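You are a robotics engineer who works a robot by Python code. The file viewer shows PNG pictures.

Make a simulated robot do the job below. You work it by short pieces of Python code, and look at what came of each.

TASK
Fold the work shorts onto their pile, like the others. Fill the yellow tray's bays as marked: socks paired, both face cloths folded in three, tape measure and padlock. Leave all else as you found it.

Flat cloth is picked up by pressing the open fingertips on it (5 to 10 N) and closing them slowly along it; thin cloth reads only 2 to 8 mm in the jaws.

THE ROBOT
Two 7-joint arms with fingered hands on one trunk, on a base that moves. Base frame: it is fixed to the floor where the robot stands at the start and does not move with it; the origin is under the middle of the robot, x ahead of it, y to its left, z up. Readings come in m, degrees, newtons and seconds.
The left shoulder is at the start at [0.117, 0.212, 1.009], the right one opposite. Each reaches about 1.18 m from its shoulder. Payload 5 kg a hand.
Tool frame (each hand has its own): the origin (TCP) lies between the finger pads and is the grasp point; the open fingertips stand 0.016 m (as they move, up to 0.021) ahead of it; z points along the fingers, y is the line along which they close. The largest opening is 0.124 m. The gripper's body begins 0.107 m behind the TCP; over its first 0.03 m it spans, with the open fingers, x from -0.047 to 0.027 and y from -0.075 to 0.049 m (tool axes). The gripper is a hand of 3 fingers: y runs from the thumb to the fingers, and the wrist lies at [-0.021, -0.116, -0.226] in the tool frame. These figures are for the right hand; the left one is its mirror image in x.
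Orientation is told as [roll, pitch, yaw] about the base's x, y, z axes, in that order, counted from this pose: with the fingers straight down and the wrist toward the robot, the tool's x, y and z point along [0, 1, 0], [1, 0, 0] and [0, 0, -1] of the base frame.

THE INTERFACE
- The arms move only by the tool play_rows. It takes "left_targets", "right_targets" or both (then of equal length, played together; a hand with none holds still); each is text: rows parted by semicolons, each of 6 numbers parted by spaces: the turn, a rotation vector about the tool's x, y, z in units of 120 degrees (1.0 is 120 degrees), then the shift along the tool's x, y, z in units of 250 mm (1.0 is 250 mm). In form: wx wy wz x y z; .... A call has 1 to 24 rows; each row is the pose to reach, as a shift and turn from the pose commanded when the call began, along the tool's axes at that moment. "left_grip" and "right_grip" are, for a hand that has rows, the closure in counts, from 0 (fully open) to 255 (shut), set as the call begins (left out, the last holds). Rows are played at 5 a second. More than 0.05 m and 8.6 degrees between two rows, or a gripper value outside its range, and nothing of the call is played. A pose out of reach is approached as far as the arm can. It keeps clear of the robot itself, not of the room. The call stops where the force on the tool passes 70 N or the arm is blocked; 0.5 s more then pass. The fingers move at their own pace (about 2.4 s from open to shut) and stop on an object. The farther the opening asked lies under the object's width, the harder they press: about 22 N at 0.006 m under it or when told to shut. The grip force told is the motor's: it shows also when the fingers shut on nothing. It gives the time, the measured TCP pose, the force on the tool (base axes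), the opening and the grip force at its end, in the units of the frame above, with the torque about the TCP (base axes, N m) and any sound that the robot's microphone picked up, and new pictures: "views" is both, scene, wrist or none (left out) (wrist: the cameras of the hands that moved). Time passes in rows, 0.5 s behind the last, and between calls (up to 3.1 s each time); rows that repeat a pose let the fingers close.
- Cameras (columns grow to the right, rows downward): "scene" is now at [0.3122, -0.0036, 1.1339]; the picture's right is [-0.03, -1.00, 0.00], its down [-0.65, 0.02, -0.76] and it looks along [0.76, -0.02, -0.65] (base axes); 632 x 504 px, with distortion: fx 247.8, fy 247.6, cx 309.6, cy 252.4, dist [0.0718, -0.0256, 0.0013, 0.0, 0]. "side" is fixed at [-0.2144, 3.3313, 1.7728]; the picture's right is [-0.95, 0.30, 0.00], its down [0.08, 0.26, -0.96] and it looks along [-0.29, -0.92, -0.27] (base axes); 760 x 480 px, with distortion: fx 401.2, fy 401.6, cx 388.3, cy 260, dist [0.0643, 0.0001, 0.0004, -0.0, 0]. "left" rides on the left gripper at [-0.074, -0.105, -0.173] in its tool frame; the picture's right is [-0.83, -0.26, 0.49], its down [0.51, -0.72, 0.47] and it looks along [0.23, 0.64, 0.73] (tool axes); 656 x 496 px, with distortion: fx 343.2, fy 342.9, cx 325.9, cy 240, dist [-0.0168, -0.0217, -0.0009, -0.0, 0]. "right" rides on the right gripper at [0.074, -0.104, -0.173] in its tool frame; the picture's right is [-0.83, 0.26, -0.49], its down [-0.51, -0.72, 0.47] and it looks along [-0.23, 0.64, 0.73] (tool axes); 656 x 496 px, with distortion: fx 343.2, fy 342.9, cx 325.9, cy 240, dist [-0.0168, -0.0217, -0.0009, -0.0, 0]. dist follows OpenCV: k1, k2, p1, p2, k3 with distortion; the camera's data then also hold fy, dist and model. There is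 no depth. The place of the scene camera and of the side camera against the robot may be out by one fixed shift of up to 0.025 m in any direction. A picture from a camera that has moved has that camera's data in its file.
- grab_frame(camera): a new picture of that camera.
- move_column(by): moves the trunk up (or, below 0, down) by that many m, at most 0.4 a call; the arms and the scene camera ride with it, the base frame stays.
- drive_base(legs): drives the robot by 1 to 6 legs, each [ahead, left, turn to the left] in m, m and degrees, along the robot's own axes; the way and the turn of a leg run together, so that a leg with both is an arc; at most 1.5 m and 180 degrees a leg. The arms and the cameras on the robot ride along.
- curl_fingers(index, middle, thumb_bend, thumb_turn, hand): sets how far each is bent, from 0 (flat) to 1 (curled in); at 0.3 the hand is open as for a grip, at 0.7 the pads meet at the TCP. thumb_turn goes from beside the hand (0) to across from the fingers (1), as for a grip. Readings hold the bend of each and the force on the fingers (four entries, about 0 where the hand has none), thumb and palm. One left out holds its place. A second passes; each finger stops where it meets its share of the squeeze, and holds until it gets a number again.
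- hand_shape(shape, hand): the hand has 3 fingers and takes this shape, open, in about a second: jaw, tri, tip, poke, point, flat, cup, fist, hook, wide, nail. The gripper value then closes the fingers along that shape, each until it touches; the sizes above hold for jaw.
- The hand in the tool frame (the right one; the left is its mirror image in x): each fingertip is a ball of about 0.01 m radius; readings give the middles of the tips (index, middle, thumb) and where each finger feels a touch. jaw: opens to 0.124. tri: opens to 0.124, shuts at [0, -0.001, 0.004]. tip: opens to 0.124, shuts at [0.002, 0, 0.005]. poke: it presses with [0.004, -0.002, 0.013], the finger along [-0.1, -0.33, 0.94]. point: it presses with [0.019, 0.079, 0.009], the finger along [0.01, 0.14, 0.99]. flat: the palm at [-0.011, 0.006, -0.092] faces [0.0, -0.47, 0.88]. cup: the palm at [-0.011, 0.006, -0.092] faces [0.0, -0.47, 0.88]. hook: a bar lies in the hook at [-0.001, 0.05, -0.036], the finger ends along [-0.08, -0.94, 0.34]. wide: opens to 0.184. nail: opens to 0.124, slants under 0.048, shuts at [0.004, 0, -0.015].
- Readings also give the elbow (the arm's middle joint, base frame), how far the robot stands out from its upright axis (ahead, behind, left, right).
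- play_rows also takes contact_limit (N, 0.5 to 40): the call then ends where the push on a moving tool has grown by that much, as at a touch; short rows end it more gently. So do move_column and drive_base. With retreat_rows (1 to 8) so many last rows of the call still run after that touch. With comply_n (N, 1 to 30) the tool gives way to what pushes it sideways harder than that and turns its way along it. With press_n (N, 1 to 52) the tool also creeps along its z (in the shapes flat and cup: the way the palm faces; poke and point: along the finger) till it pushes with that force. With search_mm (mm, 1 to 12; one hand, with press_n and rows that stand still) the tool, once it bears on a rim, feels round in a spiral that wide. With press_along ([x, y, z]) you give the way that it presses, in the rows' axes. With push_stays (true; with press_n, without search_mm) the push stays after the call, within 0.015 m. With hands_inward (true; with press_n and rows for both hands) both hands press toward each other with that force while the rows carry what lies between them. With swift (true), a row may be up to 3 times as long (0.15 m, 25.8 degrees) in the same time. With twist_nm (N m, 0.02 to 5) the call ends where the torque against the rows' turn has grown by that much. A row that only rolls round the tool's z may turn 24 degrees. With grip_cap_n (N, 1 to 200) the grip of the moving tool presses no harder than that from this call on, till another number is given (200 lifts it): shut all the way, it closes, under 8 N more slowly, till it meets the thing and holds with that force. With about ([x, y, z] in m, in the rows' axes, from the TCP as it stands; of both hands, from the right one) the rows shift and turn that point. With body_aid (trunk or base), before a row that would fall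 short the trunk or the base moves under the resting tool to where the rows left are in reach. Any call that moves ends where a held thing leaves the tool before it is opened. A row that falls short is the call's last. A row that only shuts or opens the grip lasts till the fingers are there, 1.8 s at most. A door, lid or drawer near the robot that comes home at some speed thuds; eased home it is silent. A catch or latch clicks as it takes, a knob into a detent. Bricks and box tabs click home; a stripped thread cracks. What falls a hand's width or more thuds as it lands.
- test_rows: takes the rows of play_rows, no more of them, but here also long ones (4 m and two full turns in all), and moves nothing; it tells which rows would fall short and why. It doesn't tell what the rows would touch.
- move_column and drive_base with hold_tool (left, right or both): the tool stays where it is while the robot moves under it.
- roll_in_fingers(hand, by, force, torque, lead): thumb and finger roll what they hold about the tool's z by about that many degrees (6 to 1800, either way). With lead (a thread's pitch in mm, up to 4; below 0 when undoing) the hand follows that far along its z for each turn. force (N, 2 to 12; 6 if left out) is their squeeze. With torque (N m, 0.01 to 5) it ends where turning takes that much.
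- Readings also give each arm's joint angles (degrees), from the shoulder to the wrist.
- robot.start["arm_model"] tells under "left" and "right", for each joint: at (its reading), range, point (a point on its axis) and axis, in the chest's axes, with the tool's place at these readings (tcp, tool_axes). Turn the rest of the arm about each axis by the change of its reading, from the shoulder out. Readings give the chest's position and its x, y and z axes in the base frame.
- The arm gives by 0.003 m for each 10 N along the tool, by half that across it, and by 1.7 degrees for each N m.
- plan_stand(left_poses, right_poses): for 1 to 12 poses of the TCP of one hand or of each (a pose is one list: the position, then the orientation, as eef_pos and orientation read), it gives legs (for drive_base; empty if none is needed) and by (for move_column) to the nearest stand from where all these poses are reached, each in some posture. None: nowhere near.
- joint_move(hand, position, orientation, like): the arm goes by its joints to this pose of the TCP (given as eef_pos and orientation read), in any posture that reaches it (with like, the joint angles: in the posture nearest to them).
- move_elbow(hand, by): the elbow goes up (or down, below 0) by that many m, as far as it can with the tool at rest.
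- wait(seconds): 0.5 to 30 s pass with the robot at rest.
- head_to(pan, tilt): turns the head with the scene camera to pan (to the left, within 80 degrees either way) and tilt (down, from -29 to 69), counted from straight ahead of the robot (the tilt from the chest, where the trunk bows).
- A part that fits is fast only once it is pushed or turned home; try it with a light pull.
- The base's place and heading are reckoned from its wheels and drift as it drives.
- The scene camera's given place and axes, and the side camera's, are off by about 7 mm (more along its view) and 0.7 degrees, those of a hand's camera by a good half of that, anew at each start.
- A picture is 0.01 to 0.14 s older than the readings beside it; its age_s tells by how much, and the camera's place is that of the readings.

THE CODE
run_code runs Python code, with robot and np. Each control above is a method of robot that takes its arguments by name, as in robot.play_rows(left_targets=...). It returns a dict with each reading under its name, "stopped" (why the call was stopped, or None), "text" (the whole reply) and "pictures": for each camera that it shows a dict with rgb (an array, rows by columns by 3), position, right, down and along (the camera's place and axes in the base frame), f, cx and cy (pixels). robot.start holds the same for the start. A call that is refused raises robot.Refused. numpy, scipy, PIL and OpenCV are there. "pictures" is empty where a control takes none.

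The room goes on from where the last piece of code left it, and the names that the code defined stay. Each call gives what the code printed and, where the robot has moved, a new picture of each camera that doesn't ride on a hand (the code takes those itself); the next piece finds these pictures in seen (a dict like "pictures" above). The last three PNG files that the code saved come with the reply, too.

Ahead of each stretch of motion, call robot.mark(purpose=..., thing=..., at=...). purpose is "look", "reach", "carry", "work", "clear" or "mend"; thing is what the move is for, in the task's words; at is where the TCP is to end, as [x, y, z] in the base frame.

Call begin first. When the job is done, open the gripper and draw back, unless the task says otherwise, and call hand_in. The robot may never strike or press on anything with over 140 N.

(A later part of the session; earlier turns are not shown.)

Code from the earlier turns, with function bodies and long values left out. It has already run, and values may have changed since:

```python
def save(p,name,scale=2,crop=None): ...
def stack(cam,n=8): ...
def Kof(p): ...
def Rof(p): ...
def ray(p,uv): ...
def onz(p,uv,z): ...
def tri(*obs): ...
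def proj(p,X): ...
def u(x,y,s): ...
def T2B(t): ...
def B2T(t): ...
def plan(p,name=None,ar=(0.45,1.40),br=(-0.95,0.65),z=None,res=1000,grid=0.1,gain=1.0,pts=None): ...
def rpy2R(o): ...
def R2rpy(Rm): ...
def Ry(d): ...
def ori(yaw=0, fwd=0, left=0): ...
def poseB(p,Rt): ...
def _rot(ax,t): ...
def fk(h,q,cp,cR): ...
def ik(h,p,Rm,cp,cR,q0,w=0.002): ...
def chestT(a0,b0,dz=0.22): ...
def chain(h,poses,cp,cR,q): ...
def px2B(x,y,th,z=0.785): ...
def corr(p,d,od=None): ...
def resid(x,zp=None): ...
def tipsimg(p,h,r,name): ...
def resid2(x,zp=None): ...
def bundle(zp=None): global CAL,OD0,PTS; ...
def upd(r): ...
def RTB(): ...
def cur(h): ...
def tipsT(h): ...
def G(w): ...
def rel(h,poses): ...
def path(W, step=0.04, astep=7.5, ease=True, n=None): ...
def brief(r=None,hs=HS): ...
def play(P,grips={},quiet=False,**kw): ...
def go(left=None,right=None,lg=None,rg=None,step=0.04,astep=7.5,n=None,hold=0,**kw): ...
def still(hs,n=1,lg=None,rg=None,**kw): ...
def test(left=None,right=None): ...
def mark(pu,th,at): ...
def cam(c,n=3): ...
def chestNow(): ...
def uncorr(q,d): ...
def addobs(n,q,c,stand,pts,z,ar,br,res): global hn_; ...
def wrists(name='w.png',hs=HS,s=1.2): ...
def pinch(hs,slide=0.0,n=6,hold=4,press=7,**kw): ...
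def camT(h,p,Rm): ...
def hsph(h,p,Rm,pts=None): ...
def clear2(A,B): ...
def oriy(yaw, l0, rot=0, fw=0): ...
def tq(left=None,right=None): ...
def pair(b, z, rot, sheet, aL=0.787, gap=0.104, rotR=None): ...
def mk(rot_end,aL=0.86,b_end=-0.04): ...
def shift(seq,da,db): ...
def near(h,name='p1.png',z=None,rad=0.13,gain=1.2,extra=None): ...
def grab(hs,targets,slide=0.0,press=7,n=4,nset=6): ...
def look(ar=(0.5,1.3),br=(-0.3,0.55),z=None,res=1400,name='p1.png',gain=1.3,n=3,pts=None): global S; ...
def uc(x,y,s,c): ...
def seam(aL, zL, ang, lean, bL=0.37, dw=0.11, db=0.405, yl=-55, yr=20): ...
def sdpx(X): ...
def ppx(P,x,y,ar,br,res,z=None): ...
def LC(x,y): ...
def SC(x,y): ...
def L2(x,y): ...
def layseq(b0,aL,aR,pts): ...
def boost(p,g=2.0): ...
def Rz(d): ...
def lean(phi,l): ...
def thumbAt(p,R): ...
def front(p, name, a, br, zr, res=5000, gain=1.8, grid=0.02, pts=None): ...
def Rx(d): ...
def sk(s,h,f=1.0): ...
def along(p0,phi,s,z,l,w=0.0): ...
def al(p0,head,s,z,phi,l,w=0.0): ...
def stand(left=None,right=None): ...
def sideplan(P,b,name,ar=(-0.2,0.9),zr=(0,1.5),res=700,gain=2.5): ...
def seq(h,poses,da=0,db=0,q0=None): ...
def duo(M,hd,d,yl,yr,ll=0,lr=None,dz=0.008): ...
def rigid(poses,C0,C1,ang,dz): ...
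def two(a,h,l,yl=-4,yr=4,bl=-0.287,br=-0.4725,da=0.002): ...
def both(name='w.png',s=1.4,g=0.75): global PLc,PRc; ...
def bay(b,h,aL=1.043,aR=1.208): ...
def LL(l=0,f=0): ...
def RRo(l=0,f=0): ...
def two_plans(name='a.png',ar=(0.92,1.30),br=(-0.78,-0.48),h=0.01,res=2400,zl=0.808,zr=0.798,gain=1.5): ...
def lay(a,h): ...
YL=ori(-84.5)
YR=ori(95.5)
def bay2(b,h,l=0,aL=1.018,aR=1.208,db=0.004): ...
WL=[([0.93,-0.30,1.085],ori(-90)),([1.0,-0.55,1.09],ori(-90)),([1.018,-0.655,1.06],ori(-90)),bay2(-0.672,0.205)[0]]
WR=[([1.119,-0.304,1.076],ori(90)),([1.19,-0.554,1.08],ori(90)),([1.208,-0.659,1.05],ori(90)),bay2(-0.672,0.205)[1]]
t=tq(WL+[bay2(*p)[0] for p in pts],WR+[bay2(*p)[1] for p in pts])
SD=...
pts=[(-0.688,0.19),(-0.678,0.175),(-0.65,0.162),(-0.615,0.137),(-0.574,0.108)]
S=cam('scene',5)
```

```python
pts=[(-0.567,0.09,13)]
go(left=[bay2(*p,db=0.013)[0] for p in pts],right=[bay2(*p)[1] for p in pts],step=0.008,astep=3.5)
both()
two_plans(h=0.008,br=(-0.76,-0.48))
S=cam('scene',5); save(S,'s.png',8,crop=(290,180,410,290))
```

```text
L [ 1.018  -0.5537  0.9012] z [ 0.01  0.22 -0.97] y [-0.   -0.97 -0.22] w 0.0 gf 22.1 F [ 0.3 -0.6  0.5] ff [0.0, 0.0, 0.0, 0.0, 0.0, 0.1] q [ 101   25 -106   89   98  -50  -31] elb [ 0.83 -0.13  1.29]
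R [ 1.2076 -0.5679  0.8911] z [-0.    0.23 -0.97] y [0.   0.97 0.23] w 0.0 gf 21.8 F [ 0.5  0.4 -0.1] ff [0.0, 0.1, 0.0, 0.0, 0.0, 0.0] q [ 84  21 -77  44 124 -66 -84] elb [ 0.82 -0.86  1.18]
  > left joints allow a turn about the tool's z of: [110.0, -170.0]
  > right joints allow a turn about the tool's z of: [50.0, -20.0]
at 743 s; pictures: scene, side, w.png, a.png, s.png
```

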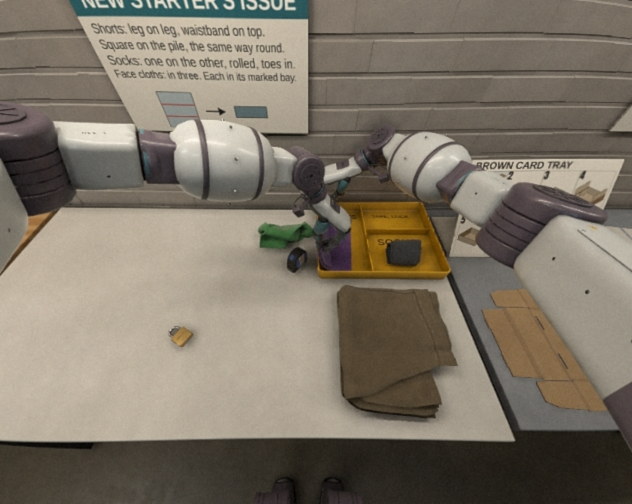

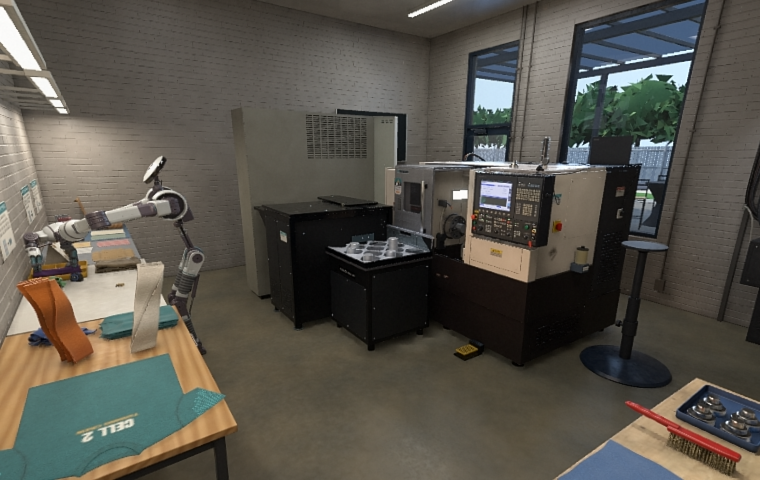

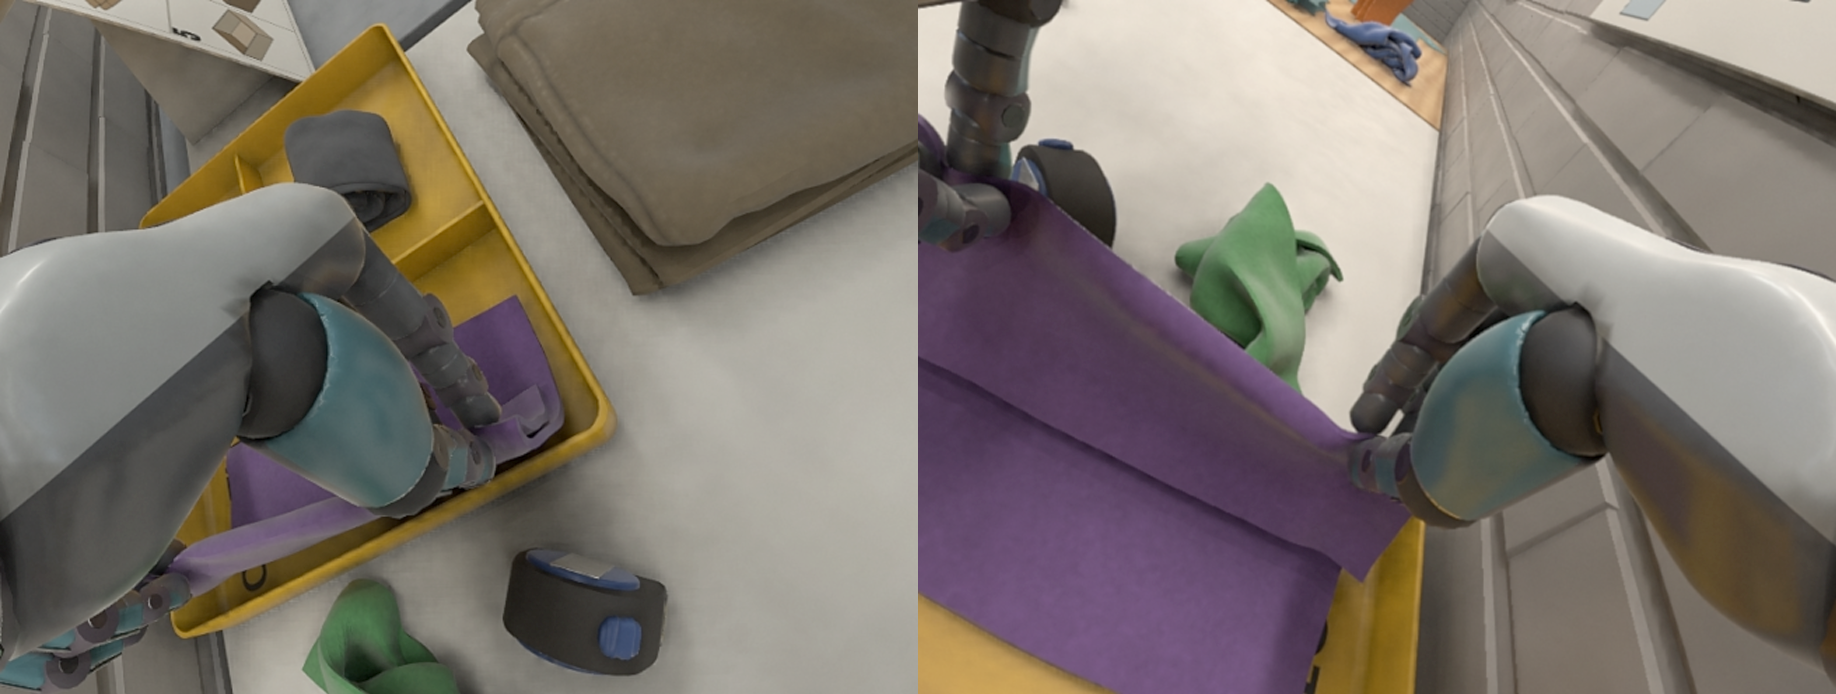

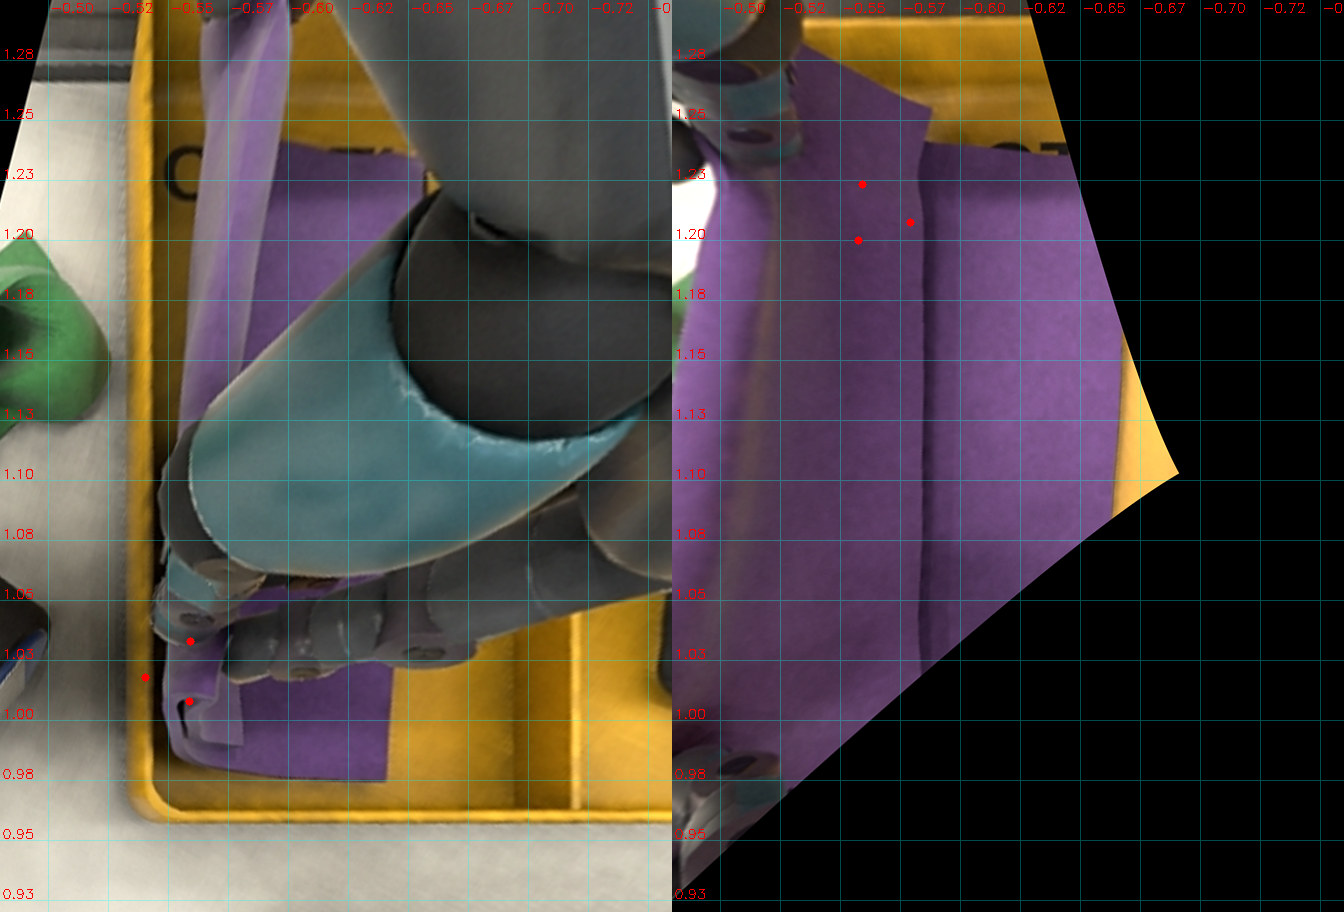

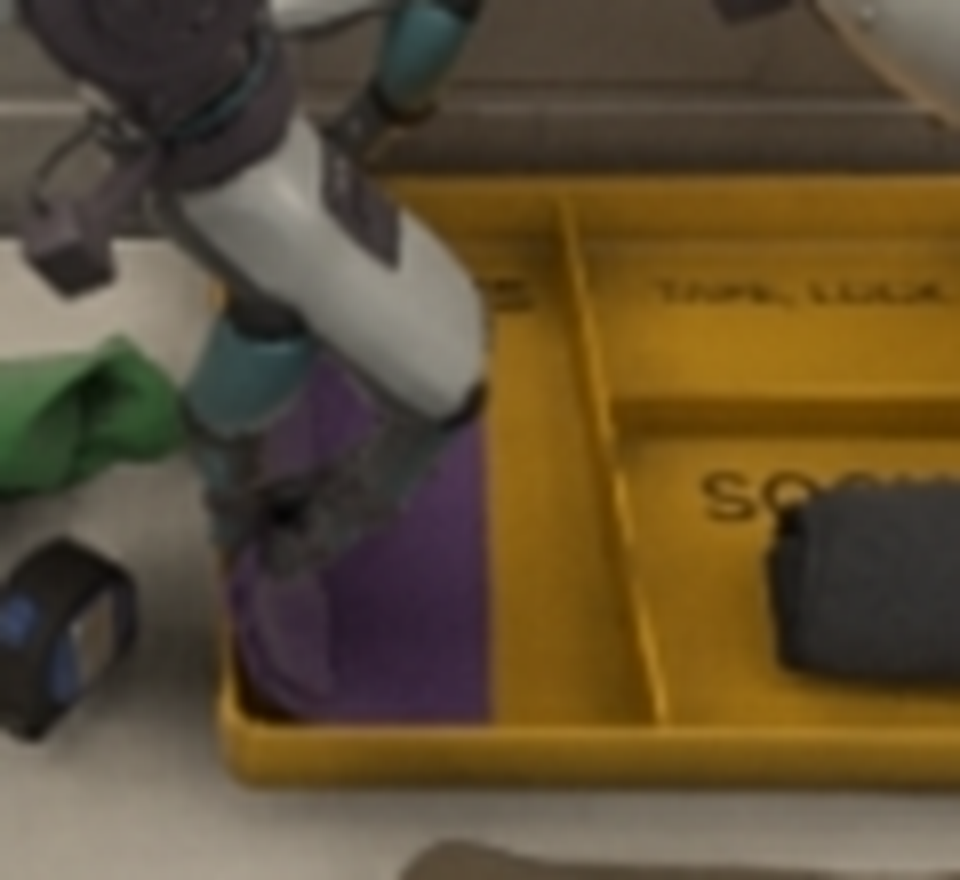

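```python
pts=[(-0.574,0.083,16,0.013),(-0.60,0.081,19,0.014),(-0.625,0.071,21,0.016),(-0.644,0.057,22,0.019)]
go(left=[bay2(*p[:3],db=p[3])[0] for p in pts],right=[bay2(*p[:3])[1] for p in pts],step=0.009,astep=3.5)
both()
two_plans(h=0.012,br=(-0.76,-0.48))
S=cam('scene',5); save(S,'s.png',8,crop=(290,180,410,290))
```

```text
L [ 1.0178 -0.6253  0.8679] z [-0.    0.38 -0.93] y [ 0.   -0.93 -0.38] w 0.0 gf 22.0 F [ 0.5 -0.6  0.7] ff [0.0, 0.0, 0.0, 0.1, 0.0, 0.1] q [ 100   12 -110   80   95  -55  -24] elb [ 0.86 -0.23  1.28]
R [ 1.2073 -0.6436  0.8581] z [ 0.    0.37 -0.93] y [0.   0.93 0.37] w 0.0 gf 21.8 F [ 0.6  0.8 -0.1] ff [0.0, 0.1, 0.0, 0.0, 0.0, 0.1] q [ 81  21 -71  30 131 -75 -99] elb [ 0.81 -0.86  1.15]
  > left joints allow a turn about the tool's z of: [90.0, -150.0]
  > right joints allow a turn about the tool's z of: [60.0, 0.0]
at 746 s; pictures: scene, side, w.png, a.png, s.png
```

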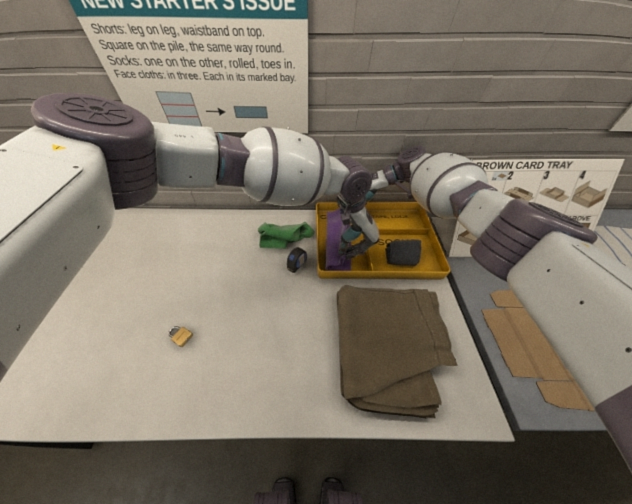

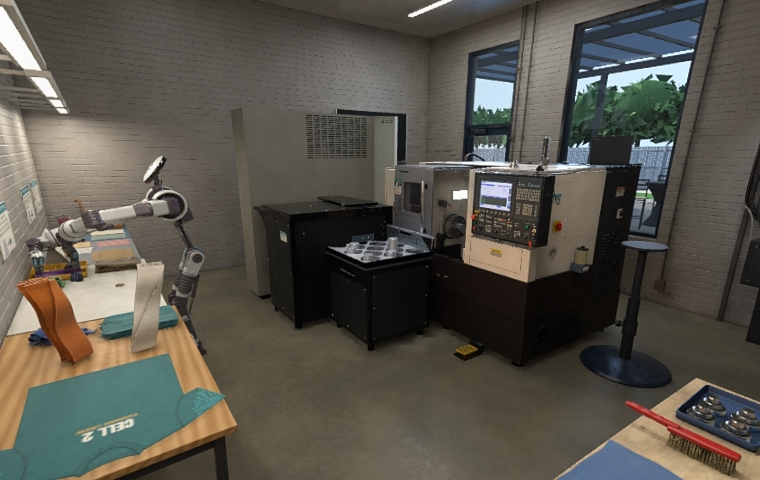

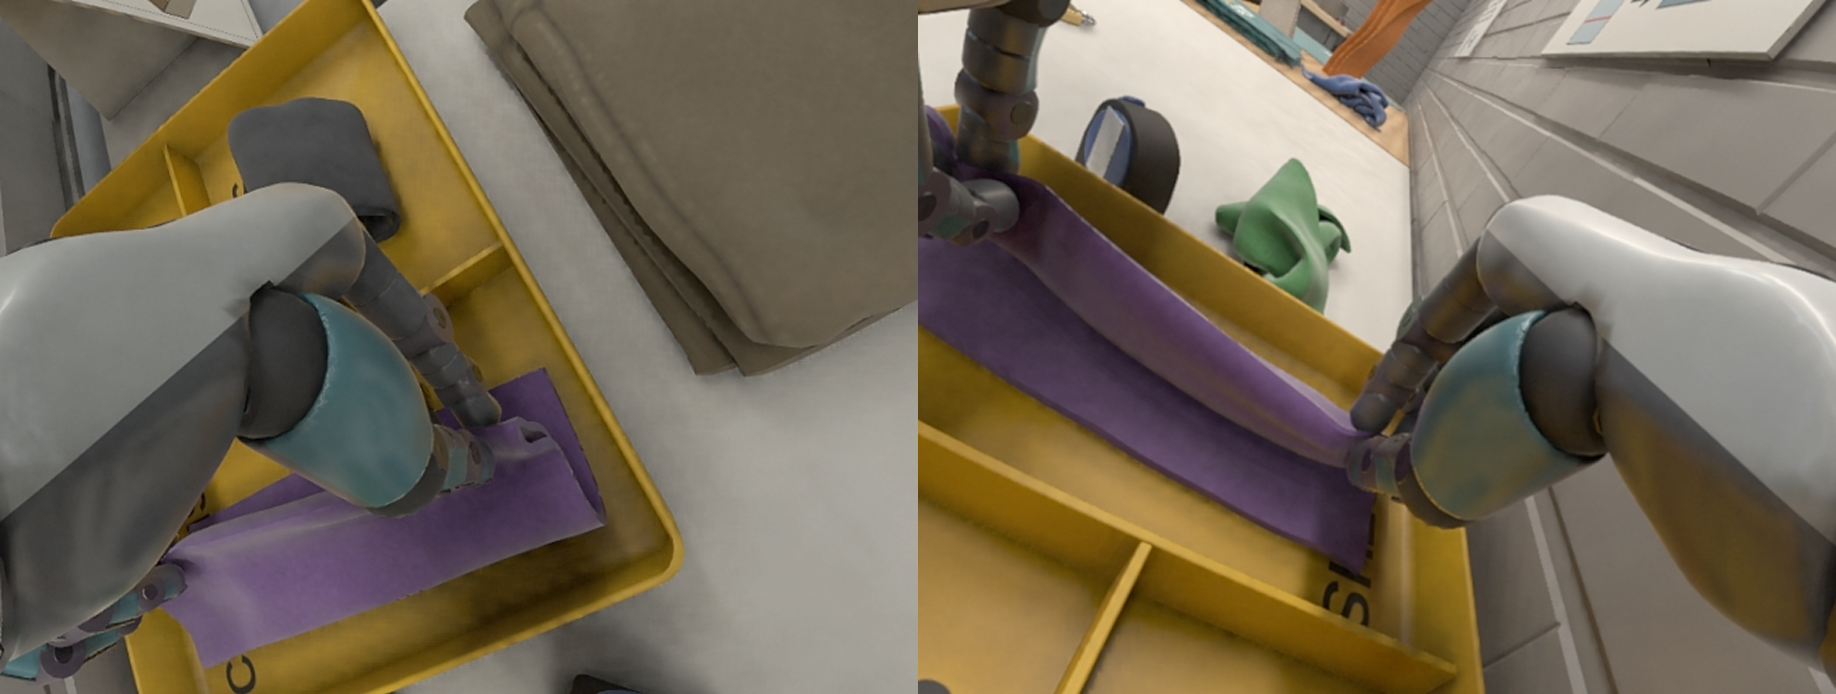

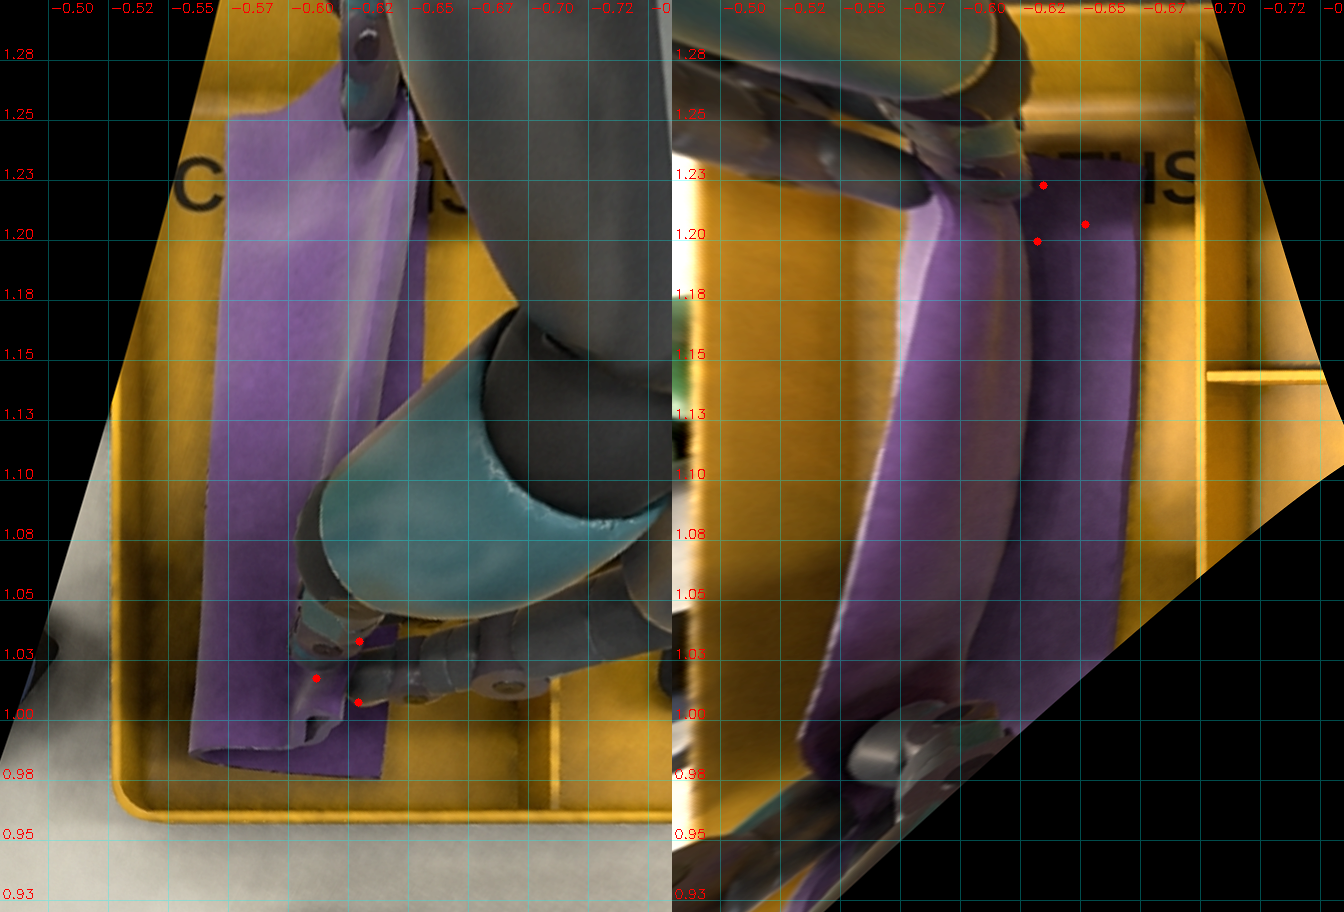

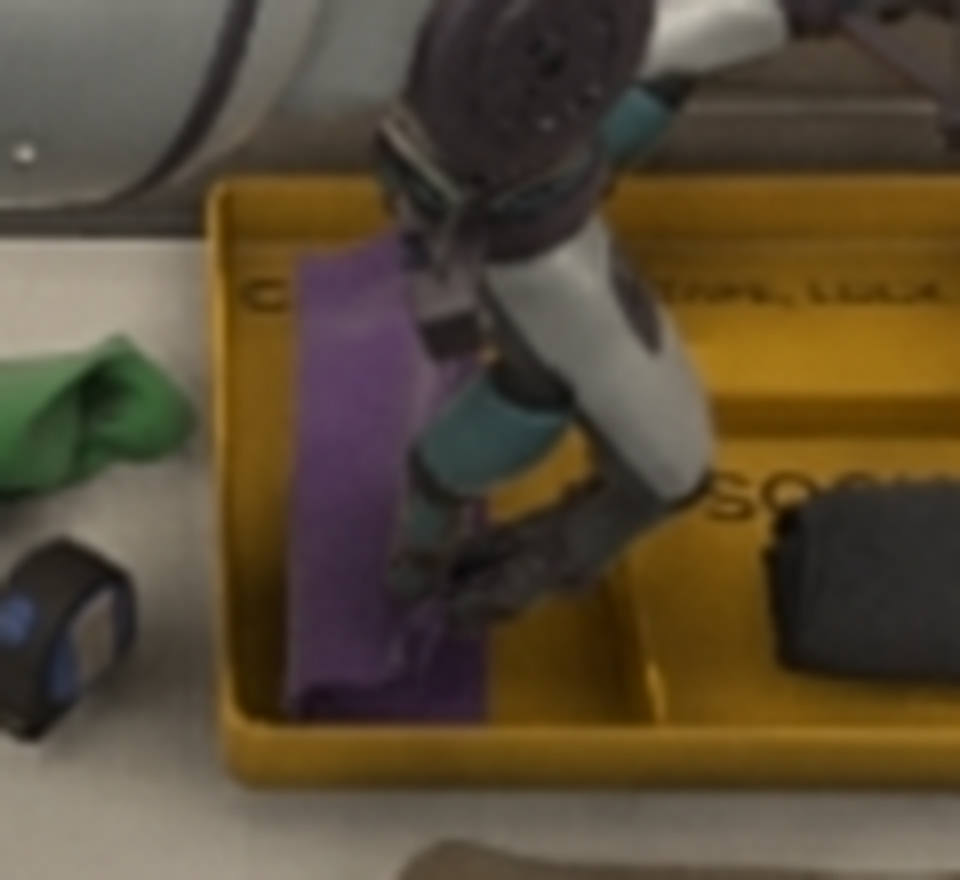

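```python
p=(-0.652,0.04,24,0.021)
go(left=[bay2(*p[:3],db=p[3])[0]],right=[bay2(*p[:3])[1]],step=0.007,astep=3.5,contact_limit=4)
mark('clear','purple face cloth',[1.208,-0.68,0.90])
still(['left','right'],3,lg=G(0.022),rg=G(0.022))
both('w0.png')
pts=[(-0.668,0.05,23,0.021),(-0.682,0.075,18,0.021),(-0.685,0.11,8,0.021)]
for k in range(2):
    r=go(left=[bay2(*p[:3],db=p[3])[0] for p in pts],right=[bay2(*p[:3])[1] for p in pts],step=0.014,astep=4)
    if not r['stopped']: break
both()
two_plans(h=0.015,br=(-0.76,-0.48))
```

```text
L [ 1.0186 -0.6301  0.8509] z [-0.    0.41 -0.91] y [ 0.   -0.91 -0.41] w 0.0 gf 22.0 F [ 0.1 -0.   0.1] ff [0.1, 0.0, 0.0, 0.0, 0.1, 0.1] q [ 100   10 -111   77   95  -55  -24] elb [ 0.86 -0.25  1.28]
R [ 1.2087 -0.6514  0.8406] z [-0.    0.41 -0.91] y [-0.    0.91  0.41] w 0.0 gf 22.1 F [-0.4  0.  -0.1] ff [0.1, 0.0, 0.0, 0.1, 0.0, 0.1] q [  81   16  -69   17  132  -81 -107] elb [ 0.82 -0.82  1.15]
  > left joints allow a turn about the tool's z of: [80.0, -140.0]
  > right joints allow a turn about the tool's z of: [60.0, 0.0]
L [ 1.0182 -0.6307  0.8509] z [-0.    0.41 -0.91] y [ 0.   -0.91 -0.41] w 0.0238 gf 0.2 F [ 0.   0.  -0.1] ff [0.0, 0.0, 0.1, 0.1, 0.1, 0.0] q [ 100   10 -111   77   95  -55  -24] elb [ 0.86 -0.25  1.28]
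R [ 1.2085 -0.6519  0.8408] z [-0.    0.41 -0.91] y [-0.    0.91  0.41] w 0.0228 gf 0.2 F [ 0.1 -0.  -0.2] ff [0.0, 0.0, 0.0, 0.0, 0.0, 0.1] q [  81   16  -69   17  132  -81 -107] elb [ 0.82 -0.82  1.15]
  > left_mean force: [0.06, -0.08, 0.05]
  > right_mean force: [-0.07, -0.05, -0.1]
  > left joints allow a turn about the tool's z of: [80.0, -140.0]
  > right joints allow a turn about the tool's z of: [60.0, 0.0]
L [ 1.0179 -0.664   0.9215] z [-0.    0.14 -0.99] y [-0.01 -0.99 -0.14] w 0.0235 gf 0.1 F [-0.2  0.1 -0.3] ff [0.0, 0.1, 0.0, 0.0, 0.0, 0.1] q [ 100   16 -103   84  100  -48  -28] elb [ 0.85 -0.2   1.28]
R [ 1.208  -0.6839  0.9107] z [ 0.    0.14 -0.99] y [-0.    0.99  0.14] w 0.0228 gf 0.0 F [ 0.2 -0.3 -0.2] ff [0.0, 0.1, 0.0, 0.0, 0.0, 0.0] q [ 88  28 -80  45 123 -71 -86] elb [ 0.8  -0.91  1.21]
  > left joints allow a turn about the tool's z of: [100.0, -150.0]
  > right joints allow a turn about the tool's z of: [50.0, -20.0]
at 752 s; pictures: scene, side, w0.png, w.png, a.png
```

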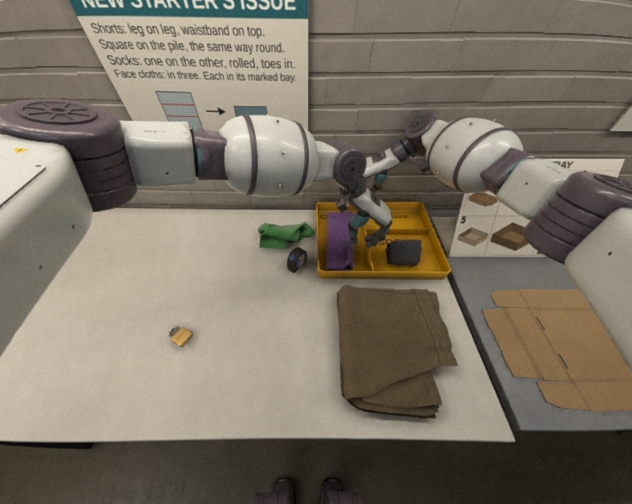

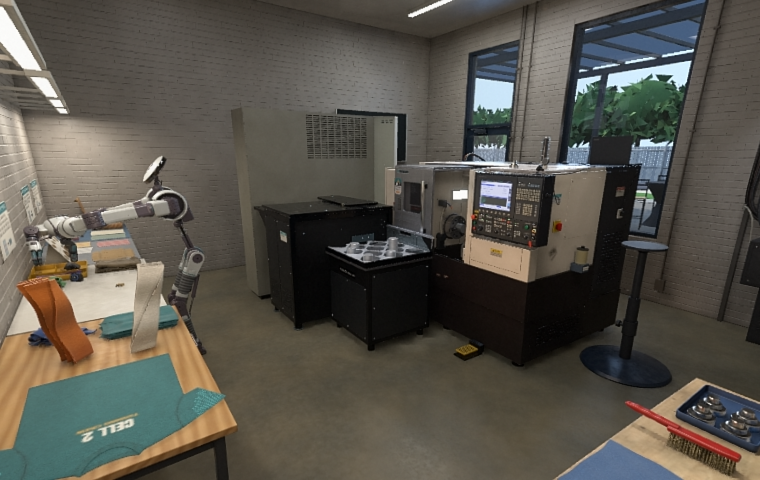

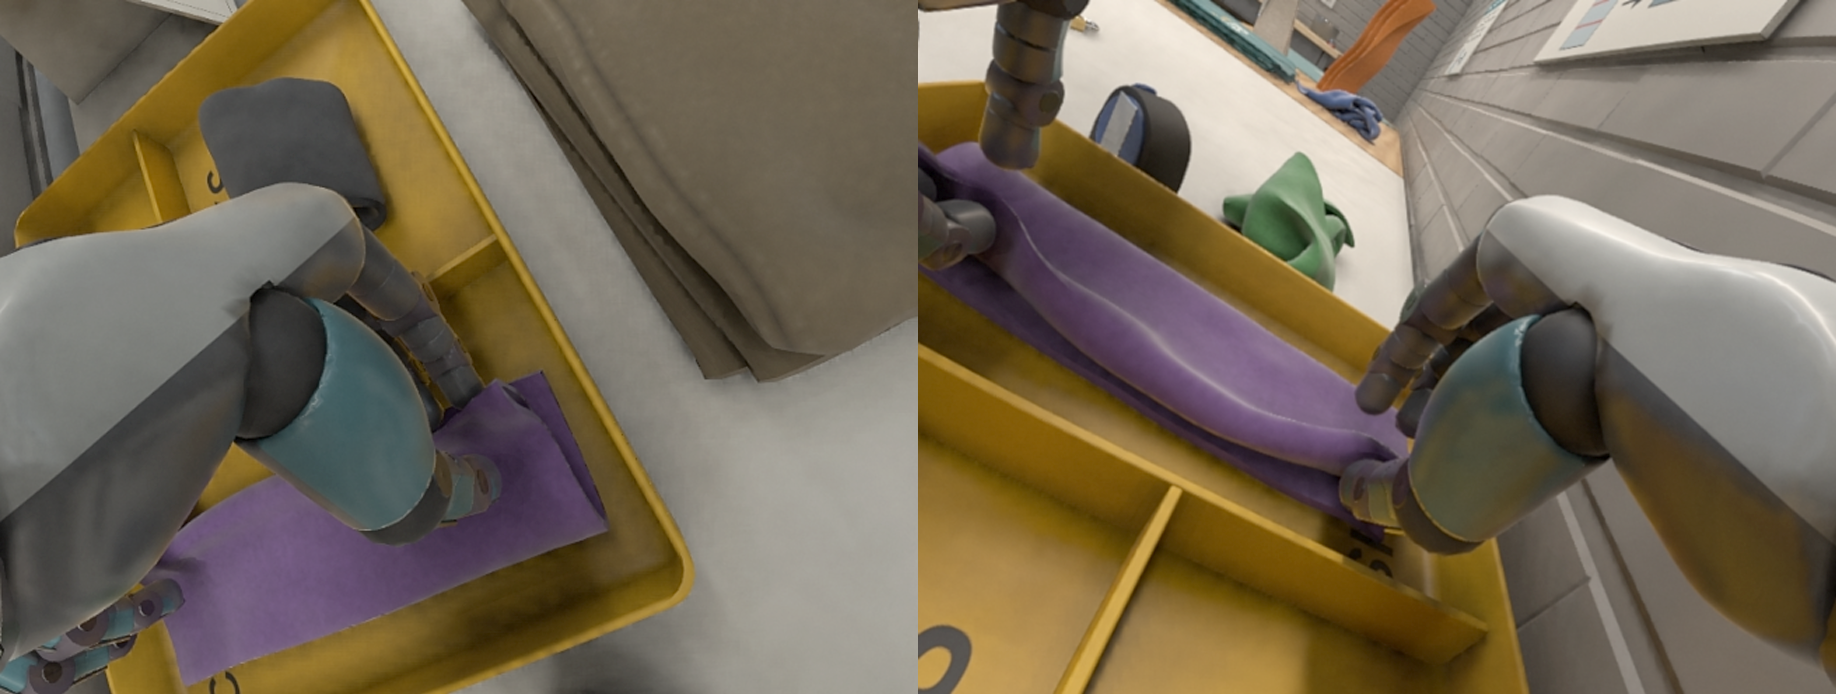

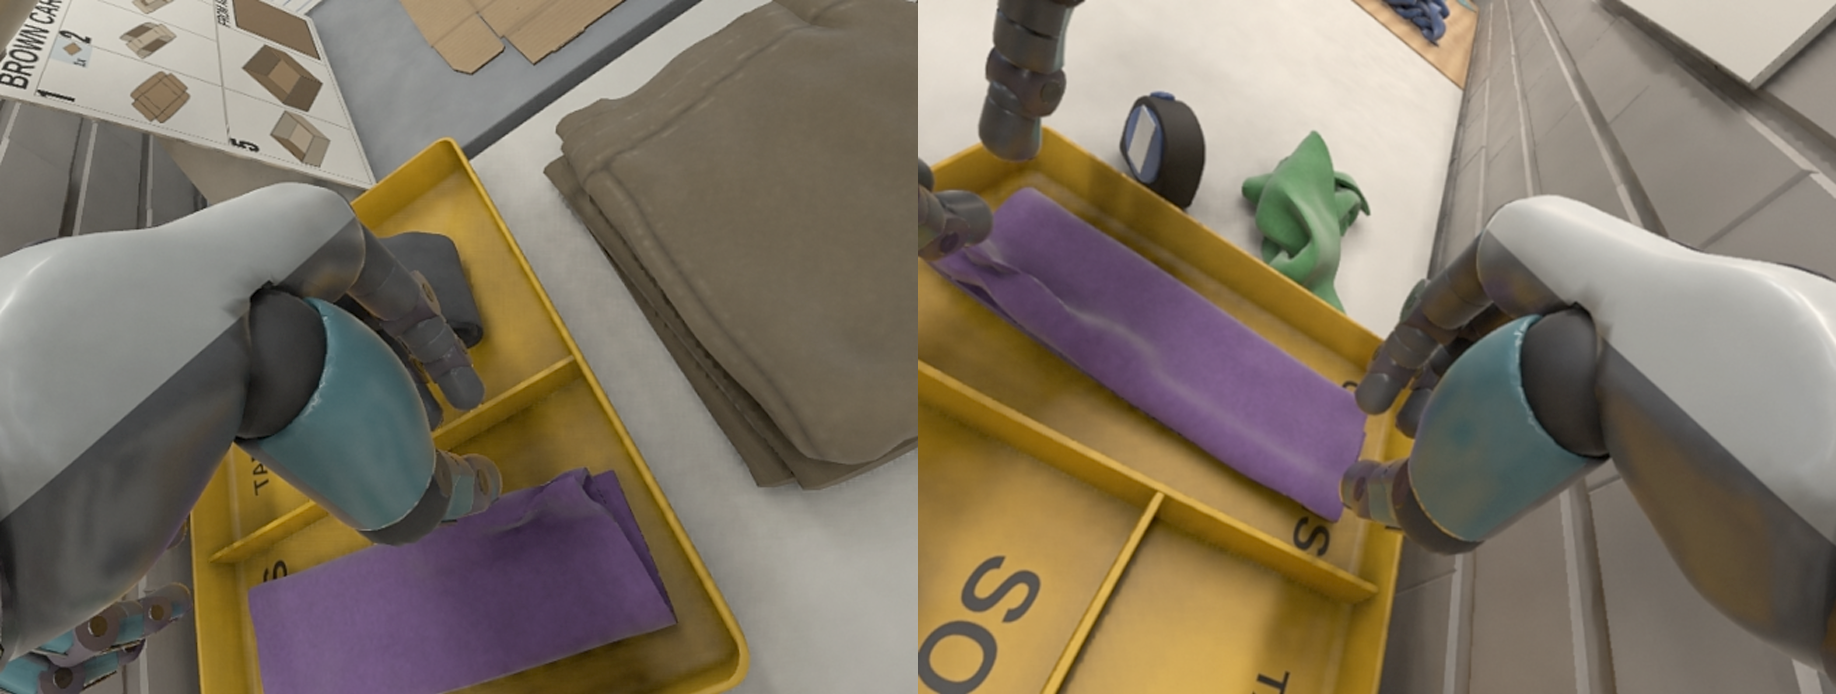

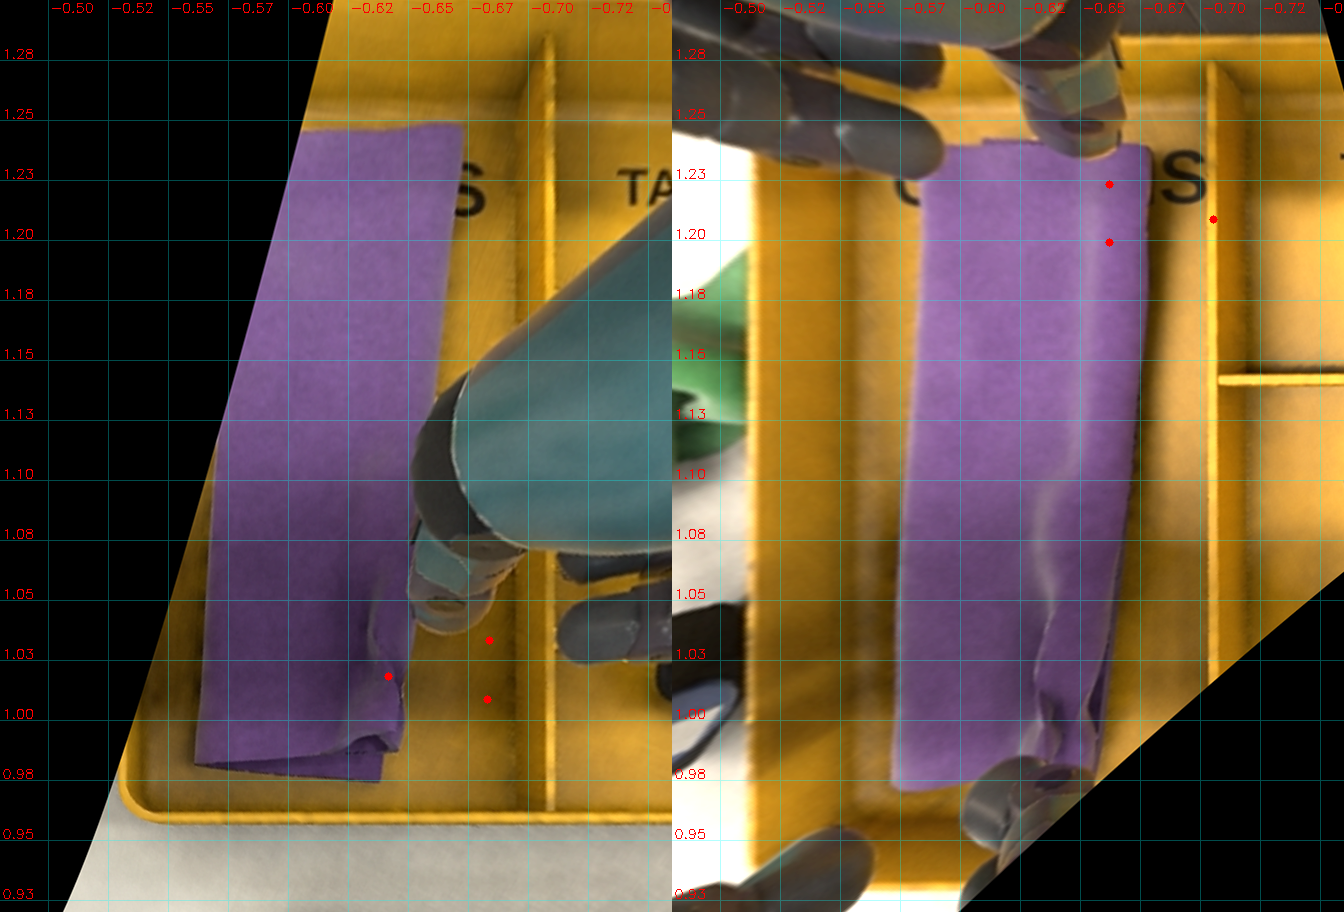

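```python
mark('reach','green face cloth',[1.097,-0.376,0.822])
WL=[([1.02,-0.60,0.955],ori(-90)),([1.05,-0.45,0.965],ori(-90)),([1.09,-0.36,0.935],ori(-90))]
WR=[([1.195,-0.675,0.94],ori(88)),([1.16,-0.65,0.96],ori(82)),([1.12,-0.62,0.965],ori(75))]
t=tq(WL,WR);print(t)
if 'short' not in t:
    go(left=WL,right=WR,lg=G(0.036),rg=G(0.037),step=0.035)
    both()
    two_plans(ar=(0.98,1.28),br=(-0.56,-0.26),h=0.005,res=2600,gain=1.2)
    look(ar=(0.95,1.3),br=(-0.75,-0.2),res=2200,name='s.png',z=0.80);
```

```text
every row is in reach
L [ 1.0894 -0.3602  0.9336] z [-0.   -0.01 -1.  ] y [ 0.   -1.    0.01] w 0.036 gf 0.0 F [-0.3 -0.  -0.1] ff [0.1, 0.0, 0.1, 0.1, 0.0, 0.0] q [ 94  43 -93  81 117 -57 -64] elb [0.75 0.   1.26]
R [ 1.1205 -0.6205  0.9651] z [-0.  0. -1.] y [0.26 0.97 0.  ] w 0.036 gf 0.0 F [-0.1 -0.3  0.2] ff [0.0, 0.1, 0.0, 0.1, 0.1, 0.1] q [ 94  40 -90  82 106 -52 -43] elb [ 0.76 -1.    1.26]
  > left joints allow a turn about the tool's z of: [120.0, -210.0]
  > right joints allow a turn about the tool's z of: [200.0, -140.0]
at 755 s; pictures: scene, side, w.png, a.png, s.png
```

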